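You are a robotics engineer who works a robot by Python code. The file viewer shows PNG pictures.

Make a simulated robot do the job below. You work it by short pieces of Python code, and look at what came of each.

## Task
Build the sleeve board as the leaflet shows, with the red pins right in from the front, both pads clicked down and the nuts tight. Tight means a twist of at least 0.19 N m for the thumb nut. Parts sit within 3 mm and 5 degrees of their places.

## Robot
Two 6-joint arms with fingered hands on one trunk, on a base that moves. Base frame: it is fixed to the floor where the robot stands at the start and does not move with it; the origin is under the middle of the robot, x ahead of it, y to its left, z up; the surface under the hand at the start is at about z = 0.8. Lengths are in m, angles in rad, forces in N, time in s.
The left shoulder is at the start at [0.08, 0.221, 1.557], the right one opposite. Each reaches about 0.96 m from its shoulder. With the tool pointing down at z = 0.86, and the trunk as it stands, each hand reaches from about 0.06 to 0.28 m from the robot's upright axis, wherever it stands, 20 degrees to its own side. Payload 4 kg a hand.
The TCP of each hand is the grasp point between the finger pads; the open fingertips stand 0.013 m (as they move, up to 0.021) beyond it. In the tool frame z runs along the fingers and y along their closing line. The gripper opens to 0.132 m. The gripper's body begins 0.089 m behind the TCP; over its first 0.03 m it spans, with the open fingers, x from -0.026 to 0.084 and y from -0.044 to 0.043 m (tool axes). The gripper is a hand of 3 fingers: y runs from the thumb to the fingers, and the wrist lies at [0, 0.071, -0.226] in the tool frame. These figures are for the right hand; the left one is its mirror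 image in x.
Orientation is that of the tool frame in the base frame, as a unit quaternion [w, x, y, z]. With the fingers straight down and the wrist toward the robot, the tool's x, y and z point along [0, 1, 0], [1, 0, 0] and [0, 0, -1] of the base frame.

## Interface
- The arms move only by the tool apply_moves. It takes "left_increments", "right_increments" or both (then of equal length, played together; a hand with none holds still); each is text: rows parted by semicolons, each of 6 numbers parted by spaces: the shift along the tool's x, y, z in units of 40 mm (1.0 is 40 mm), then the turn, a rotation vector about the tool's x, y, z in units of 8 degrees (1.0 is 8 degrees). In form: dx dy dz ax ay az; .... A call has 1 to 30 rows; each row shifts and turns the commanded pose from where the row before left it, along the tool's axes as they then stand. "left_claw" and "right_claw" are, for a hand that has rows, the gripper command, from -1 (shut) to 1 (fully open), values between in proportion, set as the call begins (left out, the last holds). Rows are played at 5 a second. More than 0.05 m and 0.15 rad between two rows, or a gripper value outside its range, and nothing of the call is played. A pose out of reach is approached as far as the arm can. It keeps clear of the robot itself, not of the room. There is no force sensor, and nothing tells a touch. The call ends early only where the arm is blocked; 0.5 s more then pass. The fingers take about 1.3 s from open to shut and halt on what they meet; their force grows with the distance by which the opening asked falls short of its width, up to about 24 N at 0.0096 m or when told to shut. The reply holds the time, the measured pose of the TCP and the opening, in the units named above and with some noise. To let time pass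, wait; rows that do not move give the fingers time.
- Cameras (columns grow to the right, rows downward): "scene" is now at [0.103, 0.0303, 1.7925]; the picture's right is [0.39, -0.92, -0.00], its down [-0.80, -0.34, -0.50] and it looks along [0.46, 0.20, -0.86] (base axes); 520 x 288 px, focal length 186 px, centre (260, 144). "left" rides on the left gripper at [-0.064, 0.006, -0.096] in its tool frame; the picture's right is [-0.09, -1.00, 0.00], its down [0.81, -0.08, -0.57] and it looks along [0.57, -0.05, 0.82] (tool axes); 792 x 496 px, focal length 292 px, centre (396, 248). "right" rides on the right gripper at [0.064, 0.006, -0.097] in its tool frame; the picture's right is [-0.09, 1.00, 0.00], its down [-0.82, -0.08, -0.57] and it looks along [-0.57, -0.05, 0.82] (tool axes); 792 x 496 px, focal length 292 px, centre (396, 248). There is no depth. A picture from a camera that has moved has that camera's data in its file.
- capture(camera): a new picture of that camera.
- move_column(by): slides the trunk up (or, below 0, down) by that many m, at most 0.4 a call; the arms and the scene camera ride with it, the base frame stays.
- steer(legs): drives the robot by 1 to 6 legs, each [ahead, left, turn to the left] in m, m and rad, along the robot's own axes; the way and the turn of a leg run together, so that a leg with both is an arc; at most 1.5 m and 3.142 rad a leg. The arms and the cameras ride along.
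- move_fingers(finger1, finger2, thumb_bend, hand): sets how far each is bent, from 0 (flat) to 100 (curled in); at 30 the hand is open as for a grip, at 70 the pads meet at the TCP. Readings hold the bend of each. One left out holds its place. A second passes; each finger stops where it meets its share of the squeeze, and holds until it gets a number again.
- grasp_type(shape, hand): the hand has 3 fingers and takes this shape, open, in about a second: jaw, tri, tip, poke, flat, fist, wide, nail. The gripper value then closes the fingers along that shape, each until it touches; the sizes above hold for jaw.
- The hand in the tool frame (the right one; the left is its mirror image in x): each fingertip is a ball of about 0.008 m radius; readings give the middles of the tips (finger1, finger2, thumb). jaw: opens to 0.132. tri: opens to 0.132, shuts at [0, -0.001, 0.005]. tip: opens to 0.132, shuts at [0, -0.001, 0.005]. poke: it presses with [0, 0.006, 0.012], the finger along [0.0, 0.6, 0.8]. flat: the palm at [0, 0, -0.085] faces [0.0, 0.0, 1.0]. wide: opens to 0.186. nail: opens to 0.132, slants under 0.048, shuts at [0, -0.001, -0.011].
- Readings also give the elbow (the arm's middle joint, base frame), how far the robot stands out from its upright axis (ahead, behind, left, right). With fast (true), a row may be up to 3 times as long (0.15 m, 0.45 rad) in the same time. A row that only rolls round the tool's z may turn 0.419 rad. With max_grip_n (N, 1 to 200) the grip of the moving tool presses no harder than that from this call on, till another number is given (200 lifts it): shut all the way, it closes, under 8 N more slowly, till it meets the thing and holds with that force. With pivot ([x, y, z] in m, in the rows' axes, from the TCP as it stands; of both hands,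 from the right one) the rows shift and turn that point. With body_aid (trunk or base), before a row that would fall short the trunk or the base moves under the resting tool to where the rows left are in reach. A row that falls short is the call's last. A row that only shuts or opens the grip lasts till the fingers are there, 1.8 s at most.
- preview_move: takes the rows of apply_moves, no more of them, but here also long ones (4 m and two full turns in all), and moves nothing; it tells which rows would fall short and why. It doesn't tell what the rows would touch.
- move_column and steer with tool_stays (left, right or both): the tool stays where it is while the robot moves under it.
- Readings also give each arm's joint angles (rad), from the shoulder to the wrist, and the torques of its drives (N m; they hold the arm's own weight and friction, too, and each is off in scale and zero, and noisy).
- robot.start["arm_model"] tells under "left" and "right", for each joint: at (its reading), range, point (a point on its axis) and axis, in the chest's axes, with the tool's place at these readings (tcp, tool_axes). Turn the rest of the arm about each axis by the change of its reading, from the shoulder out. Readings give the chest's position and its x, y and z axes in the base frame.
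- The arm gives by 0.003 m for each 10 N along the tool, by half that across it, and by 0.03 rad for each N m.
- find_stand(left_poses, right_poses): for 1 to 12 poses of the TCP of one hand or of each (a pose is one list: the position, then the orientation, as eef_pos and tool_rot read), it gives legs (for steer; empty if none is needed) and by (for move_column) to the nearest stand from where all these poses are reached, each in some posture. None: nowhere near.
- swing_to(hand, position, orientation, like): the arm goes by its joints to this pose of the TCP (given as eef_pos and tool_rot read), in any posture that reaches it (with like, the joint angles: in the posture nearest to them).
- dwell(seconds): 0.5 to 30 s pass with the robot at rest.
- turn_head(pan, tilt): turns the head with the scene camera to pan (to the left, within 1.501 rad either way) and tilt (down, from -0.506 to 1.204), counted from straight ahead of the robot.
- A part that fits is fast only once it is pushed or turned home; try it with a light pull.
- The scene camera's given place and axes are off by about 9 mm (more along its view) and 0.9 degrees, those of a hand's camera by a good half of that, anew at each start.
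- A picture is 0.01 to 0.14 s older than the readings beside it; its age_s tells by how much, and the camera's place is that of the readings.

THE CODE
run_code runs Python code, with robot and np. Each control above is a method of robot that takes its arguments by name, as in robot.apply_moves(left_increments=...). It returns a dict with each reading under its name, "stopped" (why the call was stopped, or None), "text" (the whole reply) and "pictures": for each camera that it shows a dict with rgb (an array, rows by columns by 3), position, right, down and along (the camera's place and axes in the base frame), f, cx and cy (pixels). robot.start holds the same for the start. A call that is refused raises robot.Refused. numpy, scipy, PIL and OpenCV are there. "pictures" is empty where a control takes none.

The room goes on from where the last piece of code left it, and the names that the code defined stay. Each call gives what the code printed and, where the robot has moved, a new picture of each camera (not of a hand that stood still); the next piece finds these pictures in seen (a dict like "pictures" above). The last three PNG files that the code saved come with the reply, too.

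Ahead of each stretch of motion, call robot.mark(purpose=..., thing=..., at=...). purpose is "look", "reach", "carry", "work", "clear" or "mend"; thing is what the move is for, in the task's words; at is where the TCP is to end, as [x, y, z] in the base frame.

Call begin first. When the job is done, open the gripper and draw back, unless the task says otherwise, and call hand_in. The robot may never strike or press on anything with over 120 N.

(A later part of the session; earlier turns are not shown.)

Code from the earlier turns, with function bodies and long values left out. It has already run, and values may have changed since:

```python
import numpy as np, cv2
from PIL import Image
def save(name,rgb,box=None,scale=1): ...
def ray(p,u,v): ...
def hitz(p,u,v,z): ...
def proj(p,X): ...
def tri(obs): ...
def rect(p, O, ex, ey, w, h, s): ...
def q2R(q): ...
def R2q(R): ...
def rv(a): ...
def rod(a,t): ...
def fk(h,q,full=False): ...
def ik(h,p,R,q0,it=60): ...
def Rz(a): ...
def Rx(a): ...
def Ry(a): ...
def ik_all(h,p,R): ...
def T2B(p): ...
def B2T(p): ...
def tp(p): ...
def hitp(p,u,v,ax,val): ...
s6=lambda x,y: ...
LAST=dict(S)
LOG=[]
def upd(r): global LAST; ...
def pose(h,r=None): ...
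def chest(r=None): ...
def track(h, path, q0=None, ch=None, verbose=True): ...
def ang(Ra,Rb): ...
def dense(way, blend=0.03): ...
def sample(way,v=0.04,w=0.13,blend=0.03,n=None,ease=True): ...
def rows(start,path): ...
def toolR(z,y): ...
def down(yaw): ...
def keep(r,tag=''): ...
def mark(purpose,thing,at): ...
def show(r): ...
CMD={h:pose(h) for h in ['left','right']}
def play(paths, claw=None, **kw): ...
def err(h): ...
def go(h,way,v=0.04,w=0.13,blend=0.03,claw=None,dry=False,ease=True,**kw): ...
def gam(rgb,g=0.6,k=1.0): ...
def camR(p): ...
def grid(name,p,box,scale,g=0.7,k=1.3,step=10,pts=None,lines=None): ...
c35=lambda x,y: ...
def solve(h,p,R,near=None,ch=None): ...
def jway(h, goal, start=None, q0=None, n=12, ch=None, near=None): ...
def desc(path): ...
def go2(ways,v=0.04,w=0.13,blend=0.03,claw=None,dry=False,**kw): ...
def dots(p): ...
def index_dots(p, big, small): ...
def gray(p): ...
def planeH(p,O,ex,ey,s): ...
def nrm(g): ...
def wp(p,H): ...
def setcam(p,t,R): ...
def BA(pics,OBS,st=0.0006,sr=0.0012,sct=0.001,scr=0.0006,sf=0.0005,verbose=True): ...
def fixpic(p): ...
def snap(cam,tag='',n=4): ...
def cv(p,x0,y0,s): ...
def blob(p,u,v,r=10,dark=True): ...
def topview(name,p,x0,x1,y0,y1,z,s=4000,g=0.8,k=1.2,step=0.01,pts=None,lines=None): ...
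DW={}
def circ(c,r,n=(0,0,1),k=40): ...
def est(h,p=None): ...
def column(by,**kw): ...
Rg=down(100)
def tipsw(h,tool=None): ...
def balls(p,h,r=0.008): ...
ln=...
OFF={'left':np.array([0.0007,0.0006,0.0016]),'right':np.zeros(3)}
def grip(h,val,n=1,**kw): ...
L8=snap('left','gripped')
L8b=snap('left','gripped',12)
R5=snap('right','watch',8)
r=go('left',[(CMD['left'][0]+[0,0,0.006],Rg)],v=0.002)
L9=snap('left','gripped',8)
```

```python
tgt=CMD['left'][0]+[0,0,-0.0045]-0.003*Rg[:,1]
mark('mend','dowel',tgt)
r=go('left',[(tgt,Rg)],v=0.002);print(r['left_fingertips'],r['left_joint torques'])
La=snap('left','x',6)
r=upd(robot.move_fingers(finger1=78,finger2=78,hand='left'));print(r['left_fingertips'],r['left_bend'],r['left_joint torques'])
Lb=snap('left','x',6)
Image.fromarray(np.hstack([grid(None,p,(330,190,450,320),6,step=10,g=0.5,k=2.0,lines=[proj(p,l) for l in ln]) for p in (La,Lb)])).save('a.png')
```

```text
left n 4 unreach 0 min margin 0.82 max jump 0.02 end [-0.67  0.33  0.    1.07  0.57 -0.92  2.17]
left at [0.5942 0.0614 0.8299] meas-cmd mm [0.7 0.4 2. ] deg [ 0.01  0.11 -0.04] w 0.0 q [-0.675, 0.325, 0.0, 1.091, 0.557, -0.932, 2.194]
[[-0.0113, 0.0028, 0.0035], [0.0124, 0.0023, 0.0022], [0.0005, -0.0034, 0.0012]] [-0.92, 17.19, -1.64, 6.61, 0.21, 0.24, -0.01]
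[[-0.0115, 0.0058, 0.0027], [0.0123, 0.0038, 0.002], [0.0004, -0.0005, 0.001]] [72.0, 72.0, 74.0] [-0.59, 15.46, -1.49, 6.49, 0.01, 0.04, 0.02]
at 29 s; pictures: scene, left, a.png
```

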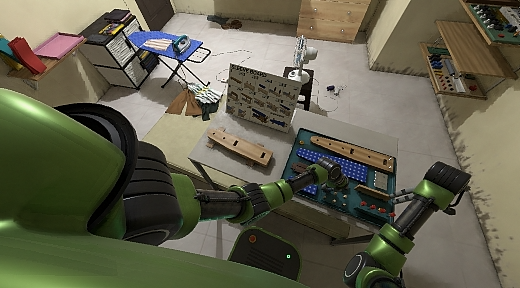

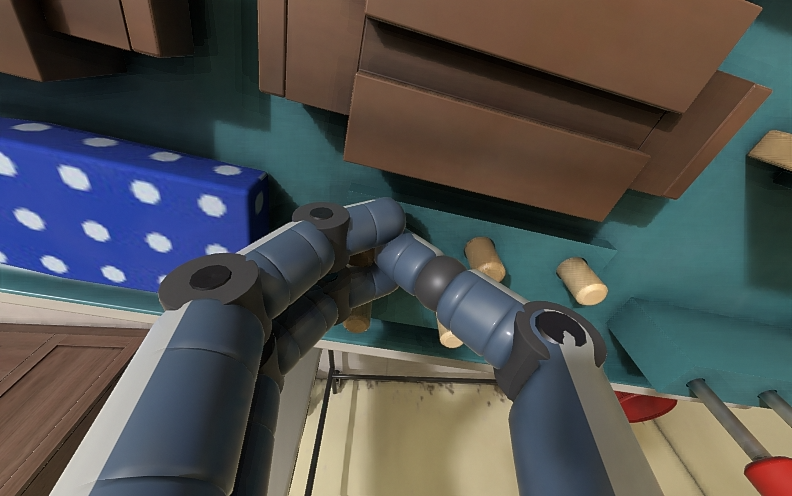

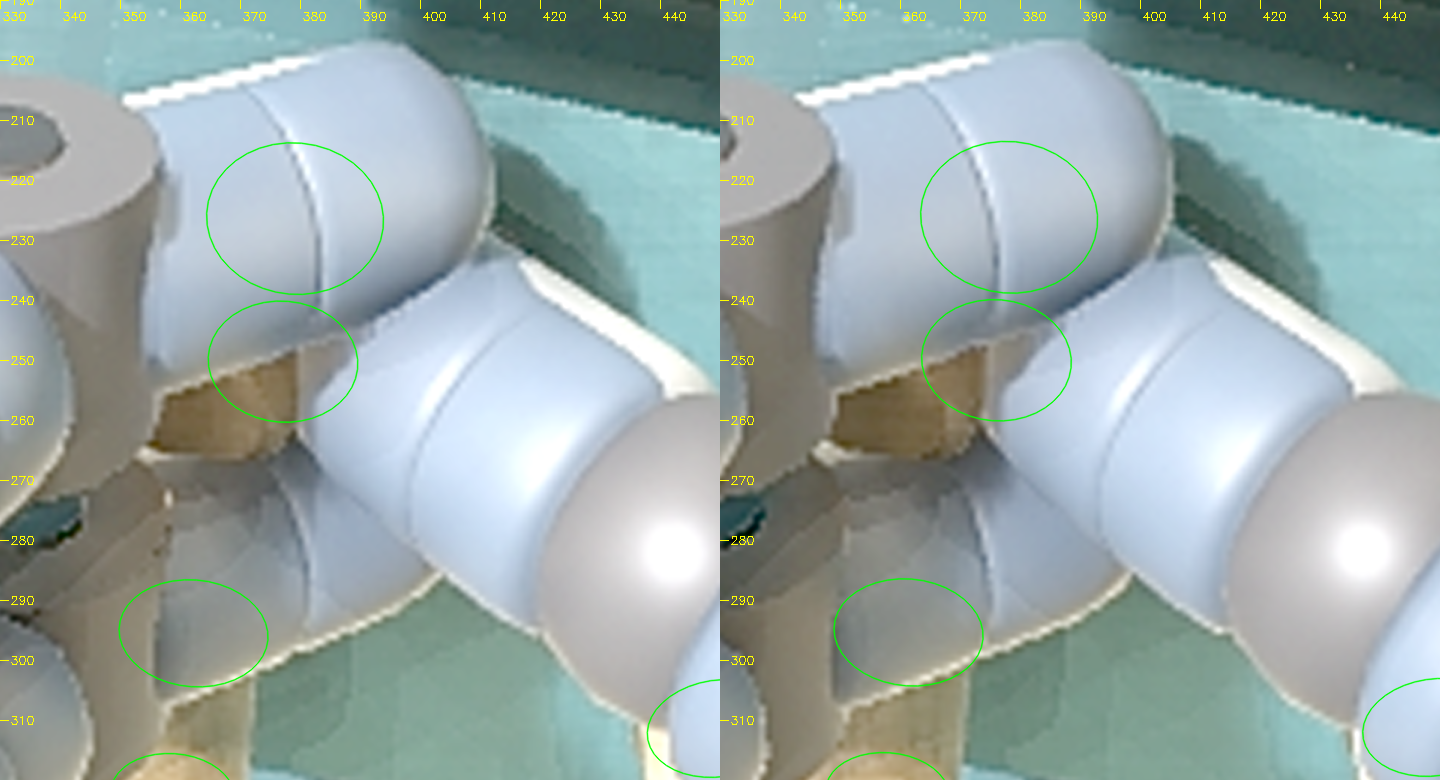

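```python
tgt=CMD['left'][0]-0.009*Rg[:,1]
mark('mend','dowel',tgt)
r=go('left',[(tgt,Rg)],v=0.003);print(r['left_fingertips'],r['left_joint torques'])
La=snap('left','x',6)
Image.fromarray(np.hstack([grid(None,p,(320,190,440,320),6,step=10,g=0.5,k=2.0,lines=[proj(p,l) for l in ln]) for p in (Lb,La)])).save('a.png')
```

```text
left n 4 unreach 0 min margin 0.82 max jump 0.02 end [-0.68  0.35  0.    1.04  0.57 -0.91  2.18]
left at [0.5935 0.0516 0.8286] meas-cmd mm [-1.7 -0.6  0.7] deg [ 0.12  0.11 -0.04] w 0.0 q [-0.691, 0.344, 0.0, 1.061, 0.553, -0.916, 2.201]
[[-0.0115, 0.0058, 0.0027], [0.0123, 0.0038, 0.002], [0.0004, -0.0005, 0.001]] [-1.28, 17.95, -1.48, 6.6, 0.34, 0.24, 0.09]
at 30 s; pictures: scene, left, a.png
```

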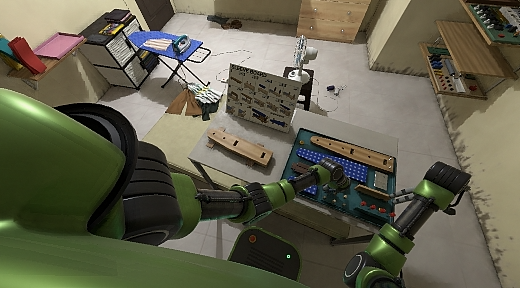

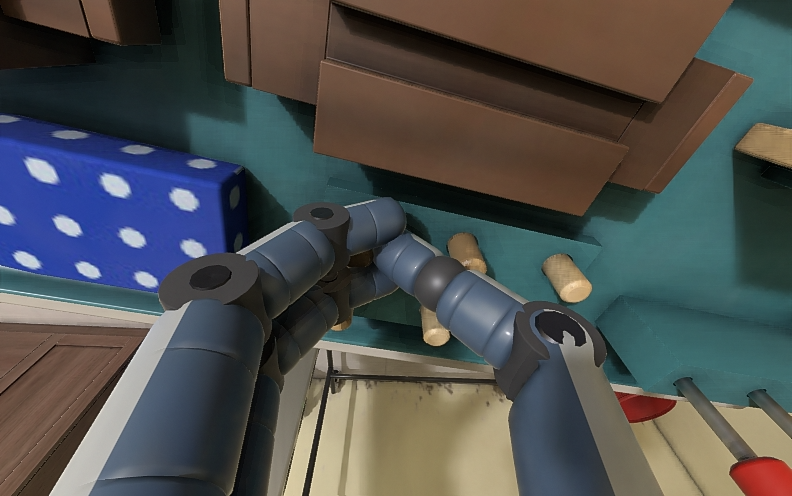

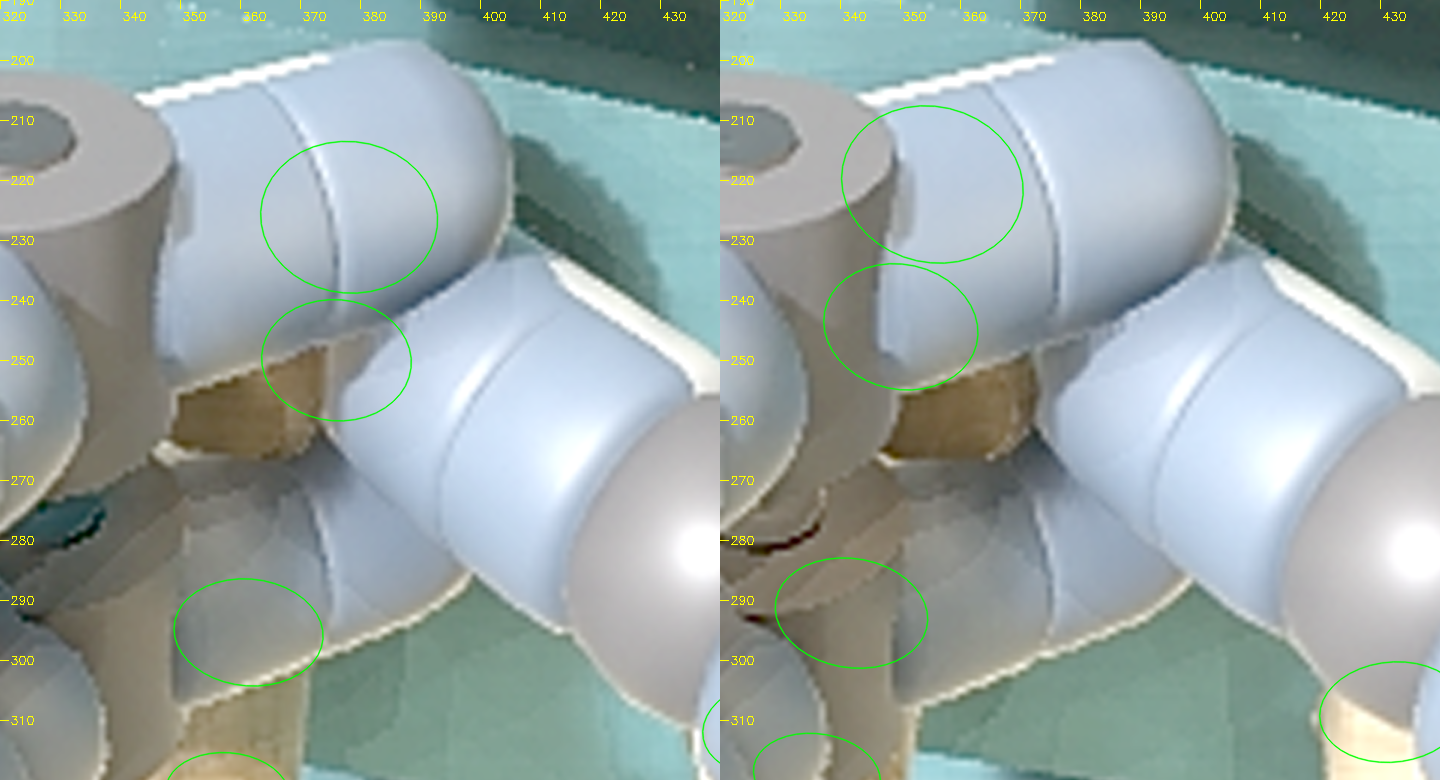

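```python
La=snap('left','x',16)
def stretch(p,box,s):
    x0,y0,x1,y1=box;im=p['rgb'][y0:y1,x0:x1].astype(np.float32);im=np.clip(im*3.2,0,255).astype(np.uint8)
    return cv2.resize(im,None,fx=s,fy=s,interpolation=cv2.INTER_LANCZOS4)
Image.fromarray(np.hstack([stretch(L8b,(346,238,392,276),11),stretch(Lb,(340,238,386,276),11),stretch(La,(340,238,386,276),11)])).save('a.png')
grid('b.png',La,(280,170,480,350),6,step=10,g=0.6,k=1.8)
Rr=snap('right','x',8);grid('c.png',Rr,(520,110,720,260),6,step=10,g=0.7,k=1.5,pts=[proj(Rr,DW['bl'])])
```

```text
at 30 s; pictures: a.png, b.png, c.png
```

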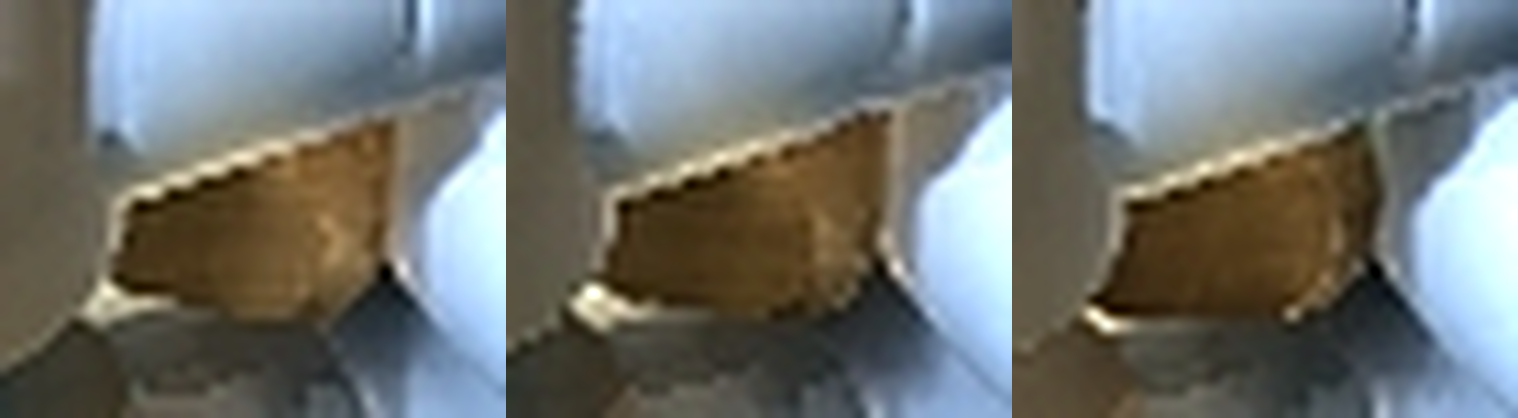

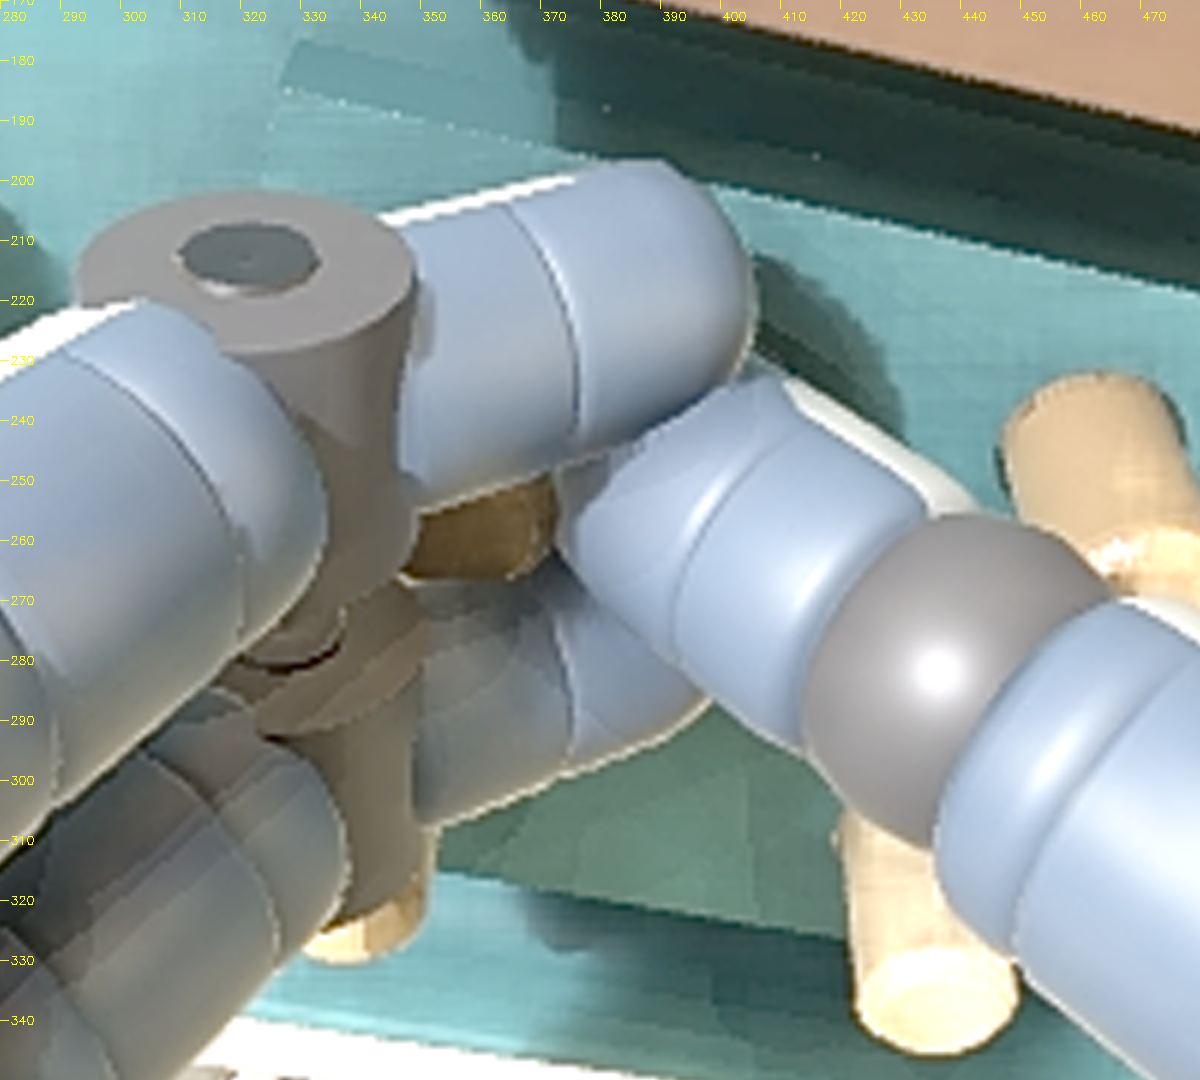

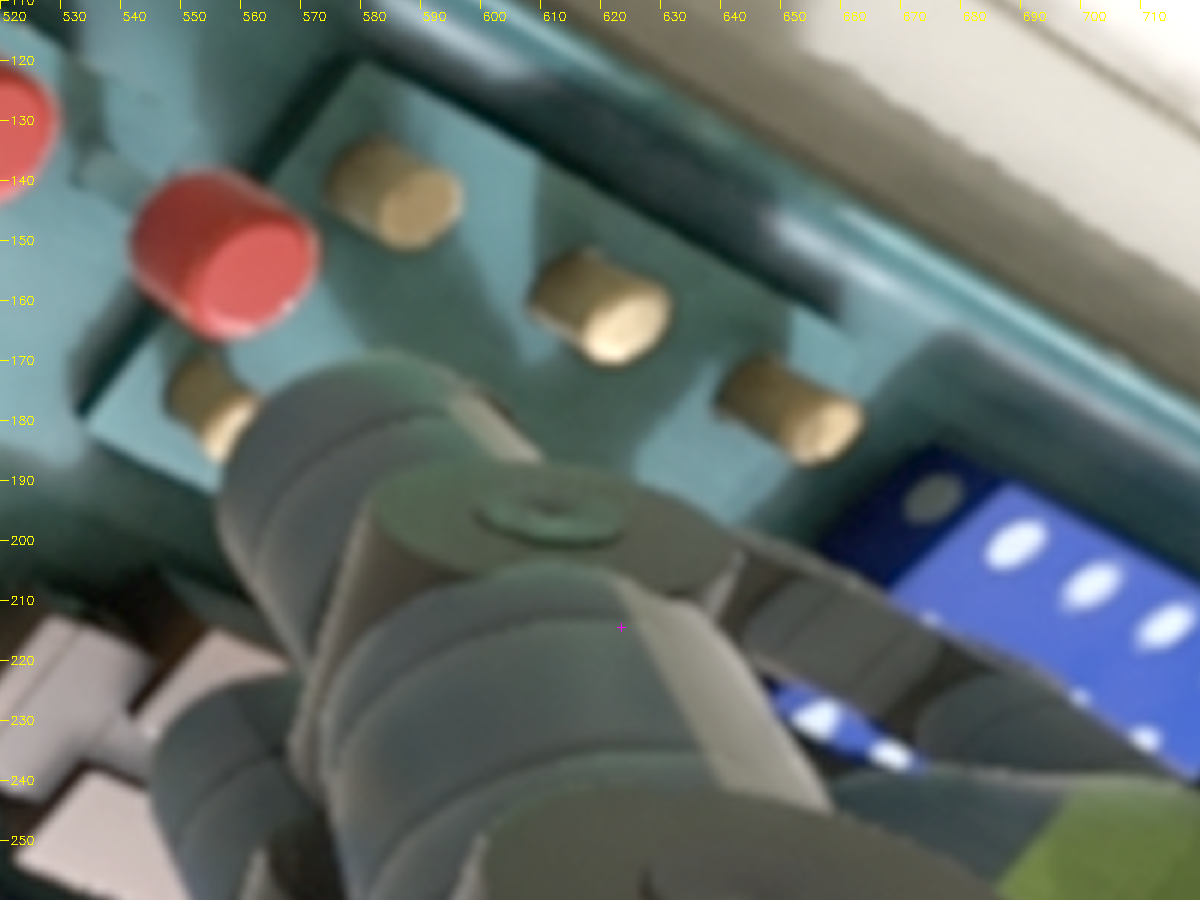

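```python
r=upd(robot.move_fingers(finger1=63,finger2=72,thumb_bend=72,hand='left'));print(r['left_fingertips'],r['left_bend'],r['left_joint torques'])
Lb=snap('left','x',6)
grid('b.png',Lb,(280,170,480,350),6,step=10,g=0.6,k=1.8,lines=[proj(Lb,l) for l in ln])
```

```text
[[-0.012, 0.0221, 0.0053], [0.0117, 0.0036, 0.0035], [0.0, -0.0063, 0.0034]] [62.0, 72.0, 72.0] [-0.71, 16.76, -1.61, 6.88, 0.13, 0.15, 0.04]
at 32 s; pictures: scene, left, b.png
```

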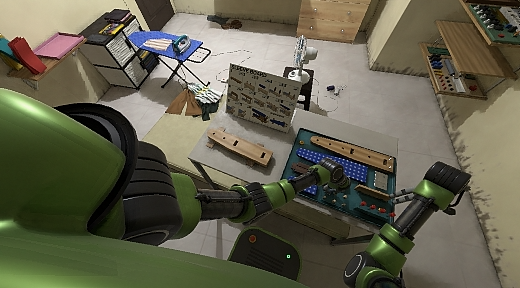

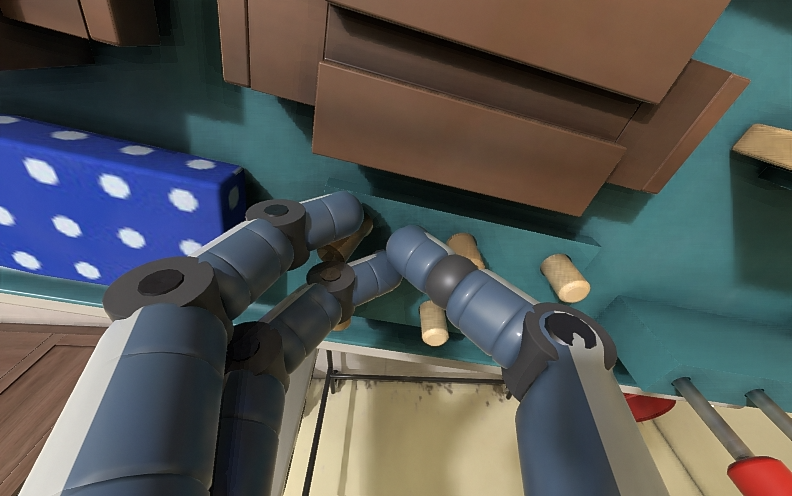

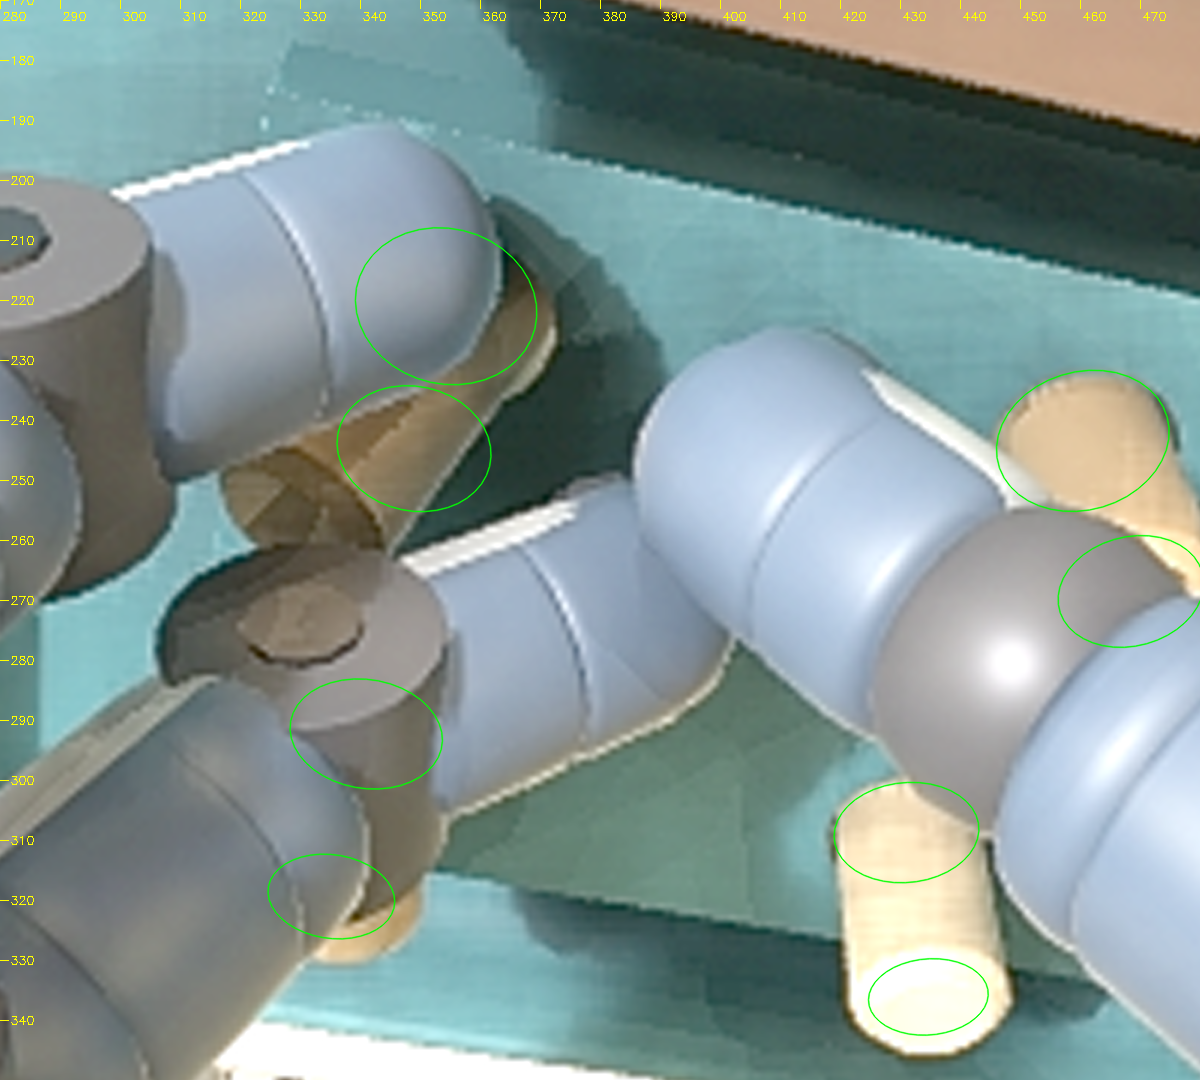

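```python
Lb=snap('left','x',12)
grid('b.png',Lb,(305,195,395,280),14,step=5,g=0.6,k=1.8)
for zb in [0.806,0.809,0.812,0.815]:
    B=hitz(Lb,358,222,zb);o,d=ray(Lb,329.5,258)
    b_=(o-B)@d;c_=(o-B)@(o-B)-0.0245**2;t=-b_-np.sqrt(max(b_*b_-c_,0));T=o+d*t
    print(B,T,np.degrees(np.arccos((T-B)[2]/0.0245)))
print(tipsw('left',Lb['tool']))
```

```text
[0.5897 0.066  0.806 ] [0.5862 0.0734 0.8291] 19.393847400560016
[0.5915 0.0661 0.809 ] [0.5888 0.0731 0.8323] 18.020004746440947
[0.5933 0.0661 0.812 ] [0.5913 0.0729 0.8355] 16.807612562101394
[0.5951 0.0661 0.815 ] [0.5939 0.0726 0.8386] 15.761592891461744
[[0.6019 0.075  0.8234]
 [0.5818 0.0527 0.8253]
 [0.595  0.045  0.8253]]
at 32 s; pictures: b.png
```

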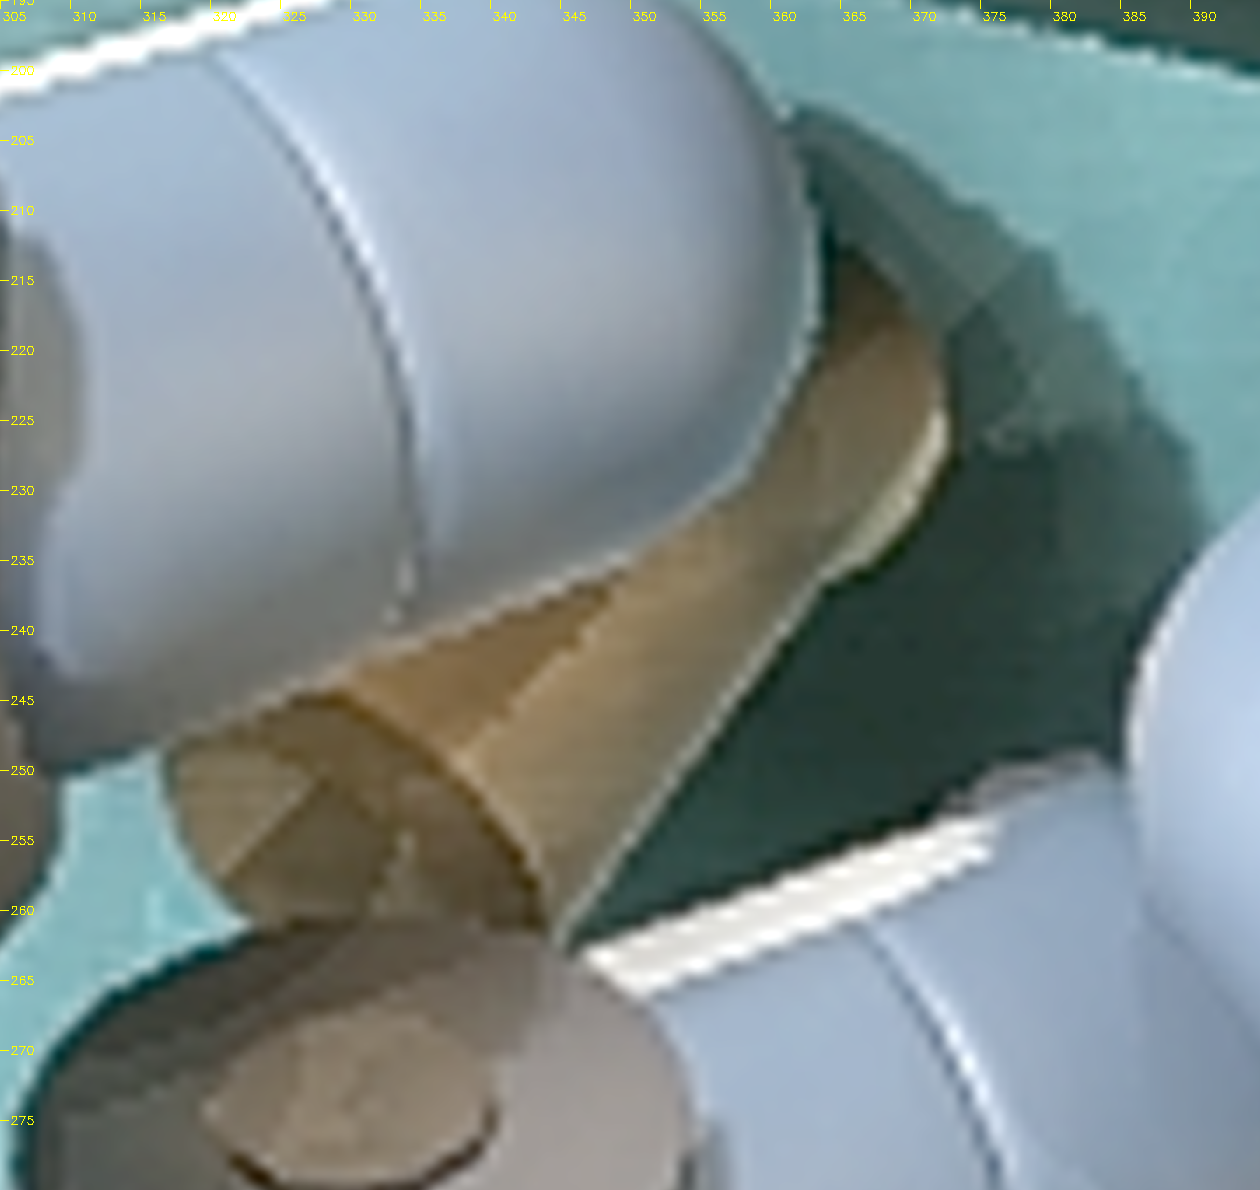

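```python
r=upd(robot.move_fingers(finger1=58,hand='left'));print(r['left_fingertips'],r['left_bend'],r['left_joint torques'])
Lb=snap('left','x',6)
grid('b.png',Lb,(280,170,480,350),6,step=10,g=0.6,k=1.8,lines=[proj(Lb,l) for l in ln])
```

```text
[[-0.011, 0.0289, 0.0044], [0.0117, 0.0036, 0.0035], [0.0, -0.0063, 0.0034]] [57.0, 72.0, 72.0] [-0.73, 17.37, -1.62, 6.72, 0.13, 0.16, 0.05]
at 32 s; pictures: scene, left, b.png
```

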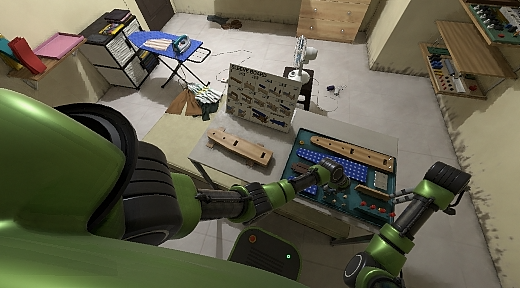

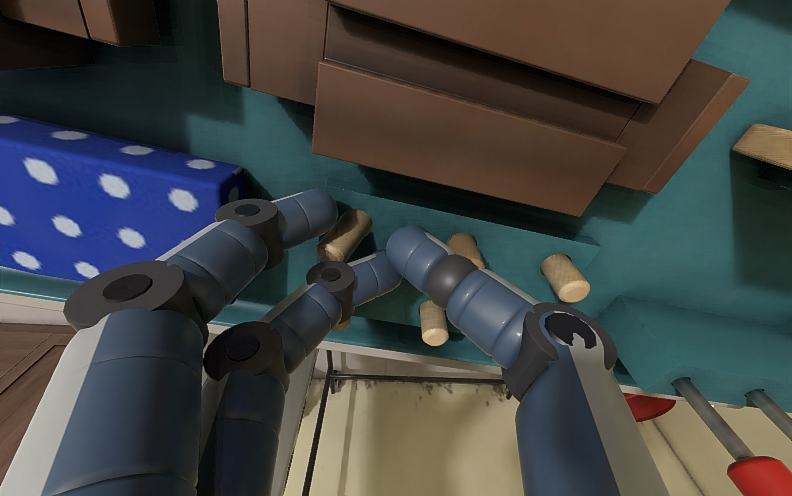

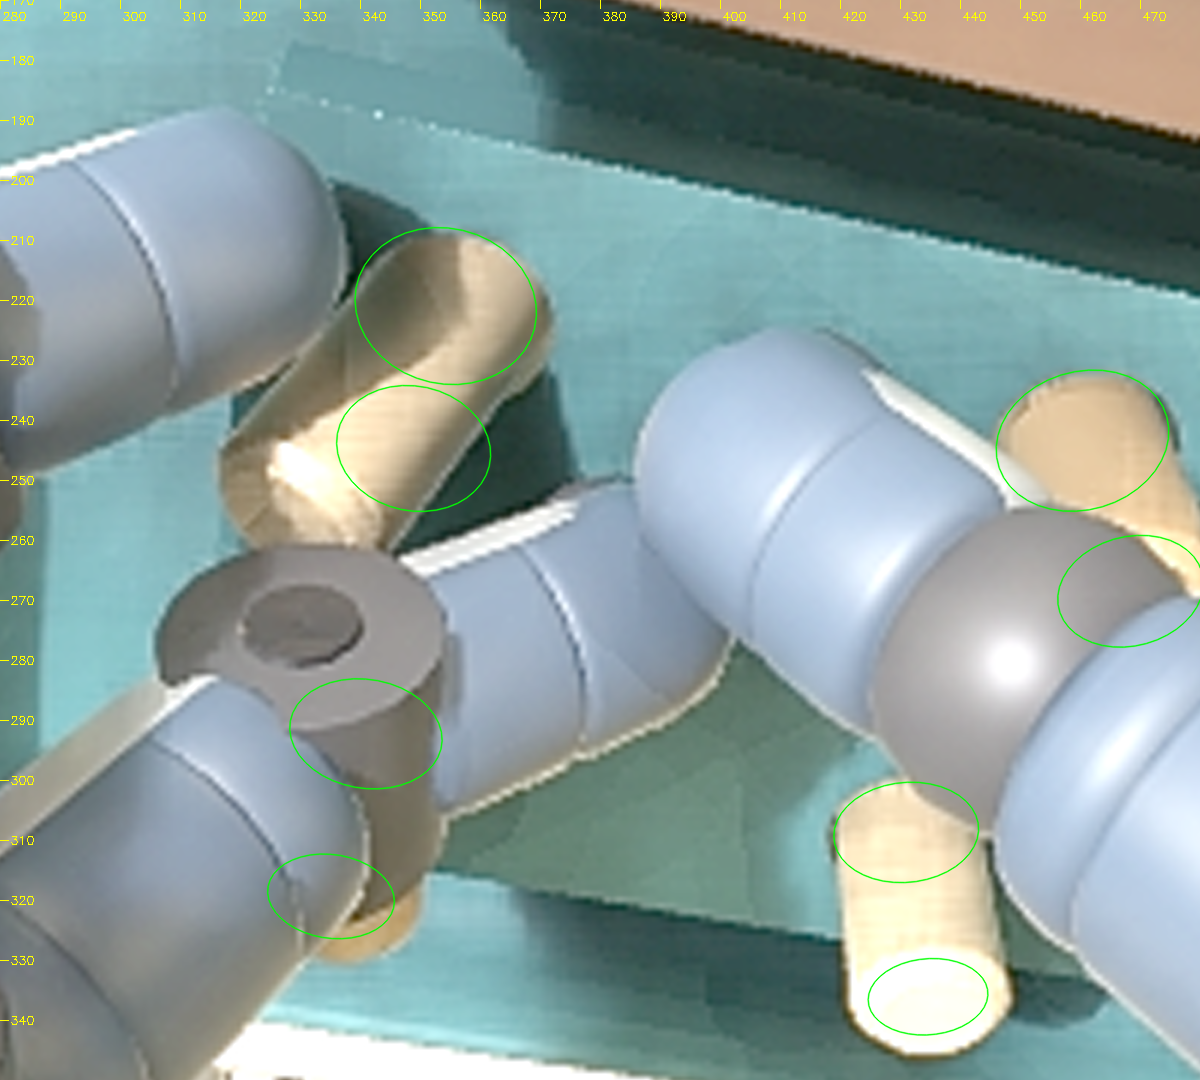

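```python
tgt=CMD['left'][0]+[0,0,0.022]
mark('mend','dowel',tgt)
r=go('left',[(tgt,Rg)],v=0.008);print(r['left_fingertips'],r['left_joint torques'])
Lc=snap('left','x',8)
grid('b.png',Lc,(300,160,420,270),10,step=10,g=0.6,k=1.6,lines=[proj(Lc,l) for l in ln])
```

```text
left n 4 unreach 0 min margin 0.77 max jump 0.03 end [-0.68  0.33  0.    1.13  0.54 -0.97  2.23]
left at [0.5948 0.0499 0.8499] meas-cmd mm [-0.4 -2.2  0. ] deg [ 0.01  0.11 -0.04] w 0.0222 q [-0.689, 0.328, 0.0, 1.15, 0.529, -0.977, 2.246]
[[-0.011, 0.0289, 0.0044], [0.0117, 0.0036, 0.0035], [0.0, -0.0063, 0.0034]] [-0.59, 17.62, -1.59, 7.09, 0.08, 0.1, 0.07]
at 34 s; pictures: scene, left, b.png
```

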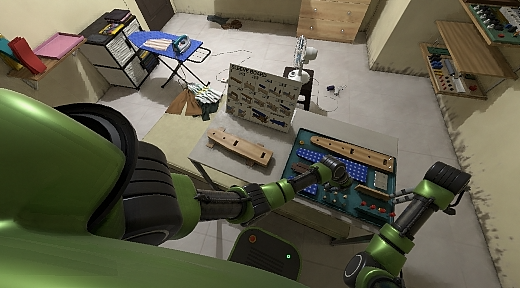

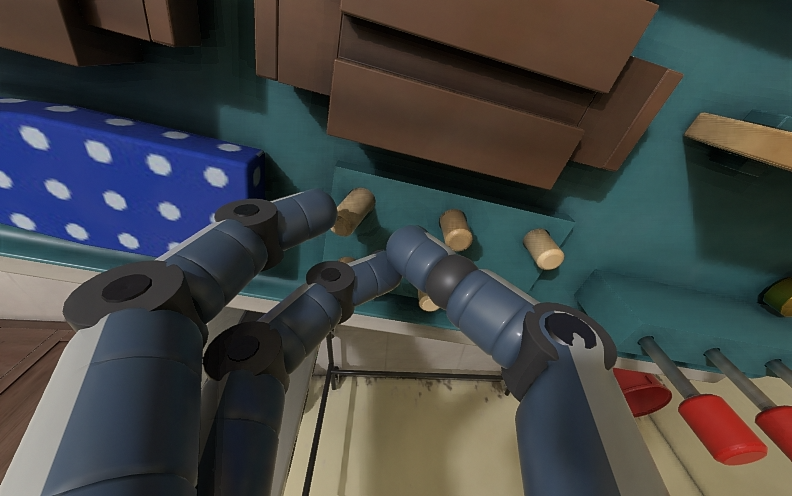

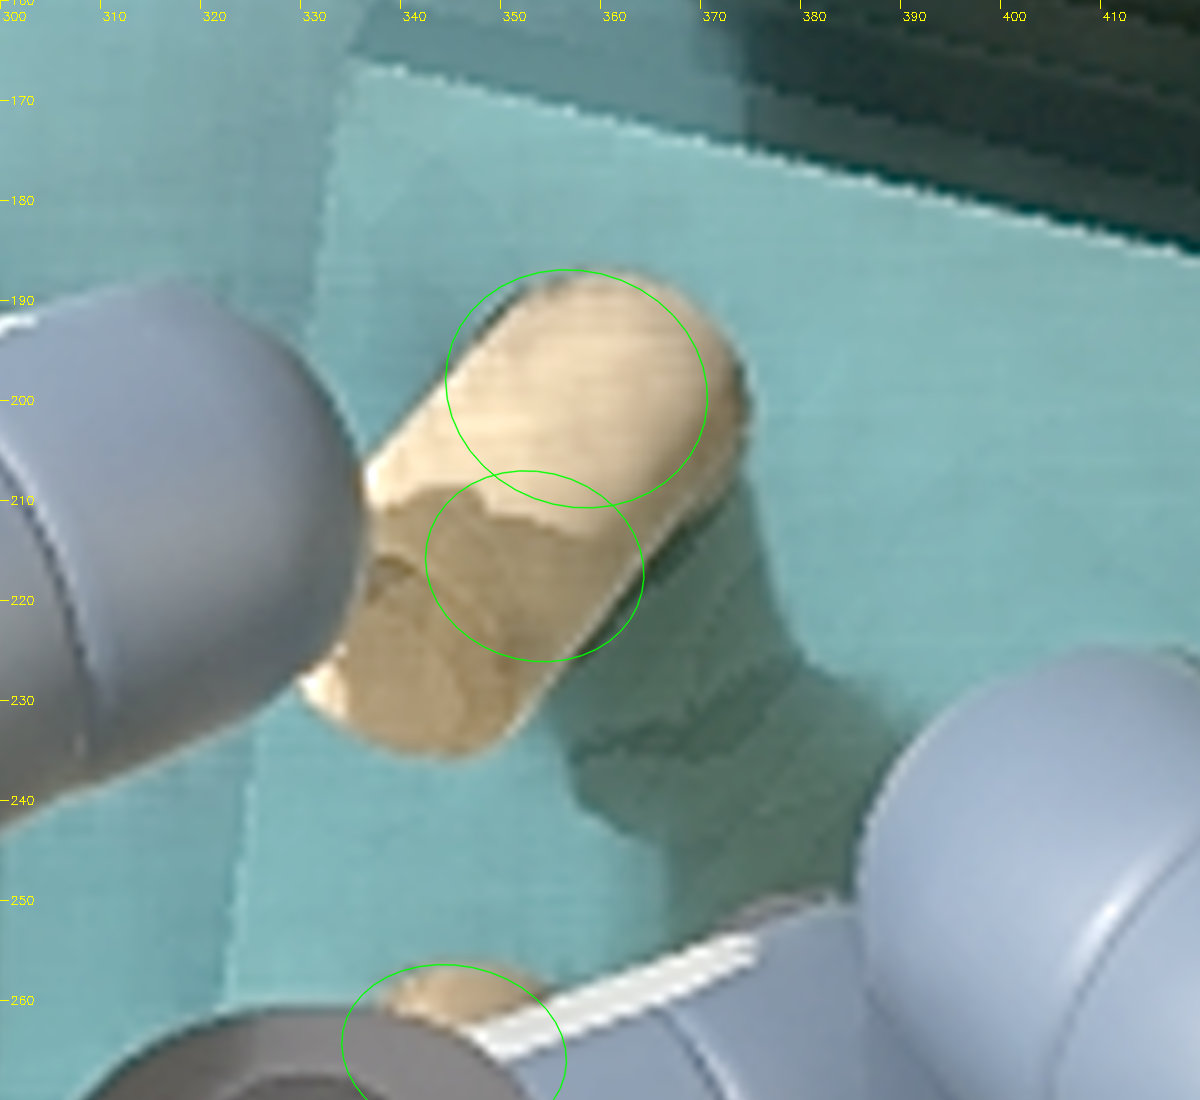

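```python
print(tri([(Lb,330,257),(Lc,340.5,228)]),hitz(Lc,340.5,228,0.8285))
Rg=down(115);g=DW['bl']-0.003*Rg[:,1]
OFF['left']=np.array([0.0,0.0,0.001])
mark('mend','dowel',g)
r=go('left',[(np.array([g[0],g[1],0.849]),Rg)],v=0.005,w=0.06,claw=-0.485);print(r['left_fingertips'])
r=go('left',[(np.array([g[0],g[1],0.828])-OFF['left'],Rg)],v=0.008);print(r['left_fingertips'])
Ld=snap('left','x',8);print(Ld['tool'][0],g)
grid('b.png',Ld,(300,160,520,350),6,step=10,g=0.6,k=1.6,lines=[proj(Ld,l) for l in ln]+balls(Ld,'left'))
```

```text
(array([0.5886, 0.0724, 0.8316]), [array([1.8, 0.6]), array([-1.5, -0.6])]) [0.5865 0.0719 0.8285]
left n 6 unreach 0 min margin 0.45 max jump 0.07 end [-0.69  0.27  0.    1.22  0.37 -0.87  2.55]
left at [0.5932 0.0642 0.8511] meas-cmd mm [-1.3 -0.6  2.1] deg [-0.13  0.22  0.13] w 0.0341 q [-0.702, 0.269, 0.0, 1.23, 0.361, -0.881, 2.567]
[[-0.012, 0.0249, 0.0048], [0.0121, 0.0243, 0.0057], [0.0006, -0.0258, 0.0042]]
left n 4 unreach 0 min margin 0.46 max jump 0.03 end [-0.69  0.29  0.    1.13  0.39 -0.8   2.51]
left at [0.5945 0.064  0.8286] meas-cmd mm [-0.  -0.8  1.6] deg [-0.01  0.11  0.13] w 0.0341 q [-0.702, 0.284, 0.0, 1.147, 0.384, -0.815, 2.532]
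[[-0.012, 0.0249, 0.0048], [0.0121, 0.0243, 0.0057], [0.0006, -0.0258, 0.0042]]
[0.5944 0.0644 0.8284] [0.5945 0.0648 0.8285]
at 36 s; pictures: scene, left, b.png
```

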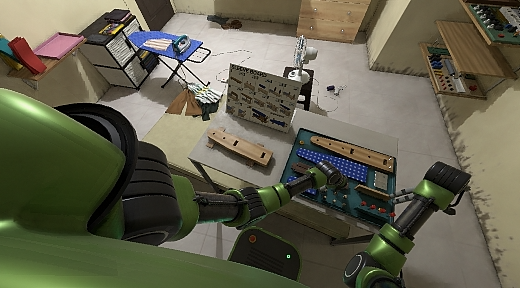

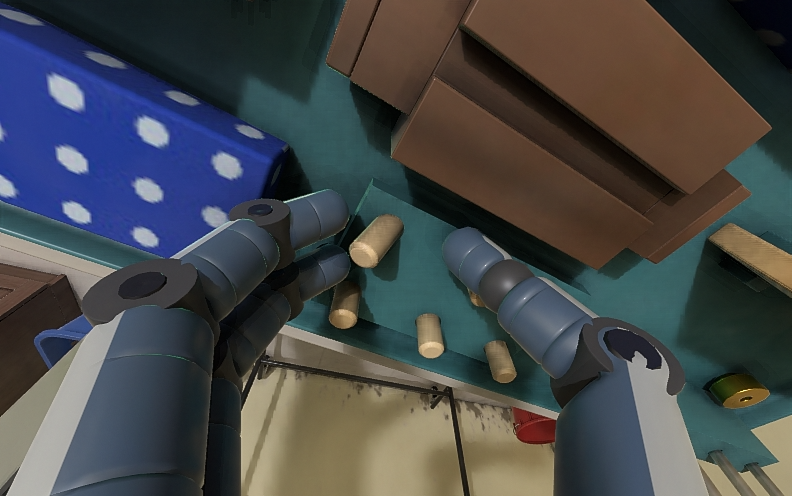

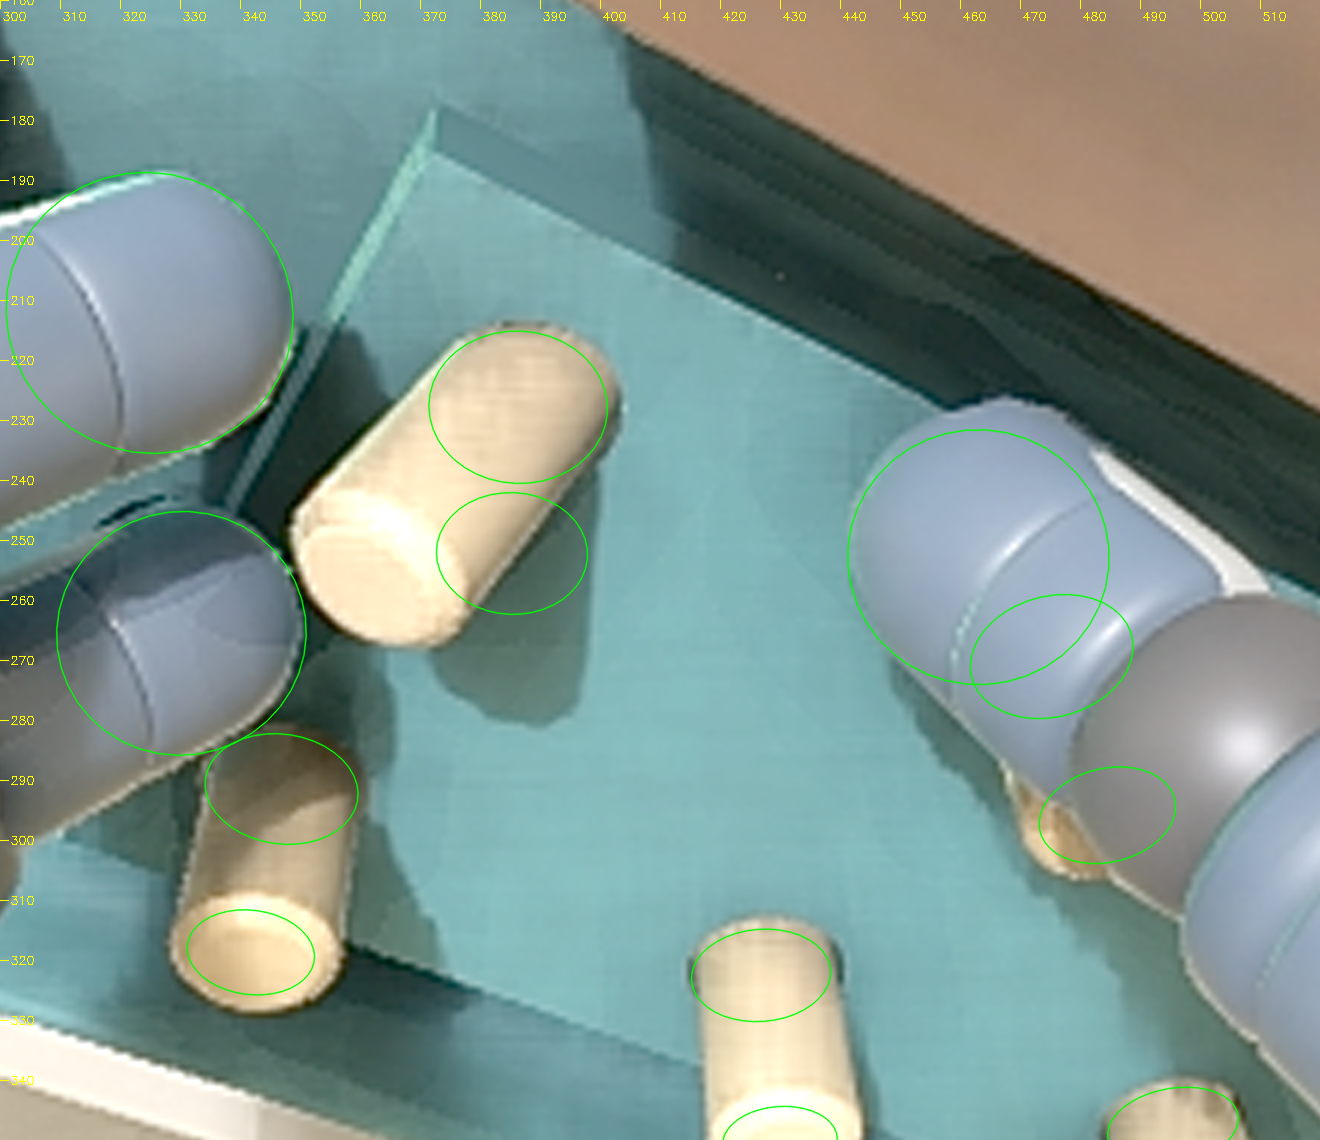

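```python
r=grip('left',-0.88,max_grip_n=5)
Le=snap('left','x',8)
grid('b.png',Le,(300,160,520,350),6,step=10,g=0.6,k=1.6,lines=[proj(Le,l) for l in ln]+balls(Le,'left'))
```

```text
left w 0.0083 [[-0.012, 0.0112, 0.0042], [0.0118, 0.0104, 0.0041], [0.0001, -0.0105, 0.003]] [69.0, 69.0, 68.0] t 38.2
at 38 s; pictures: scene, left, b.png
```

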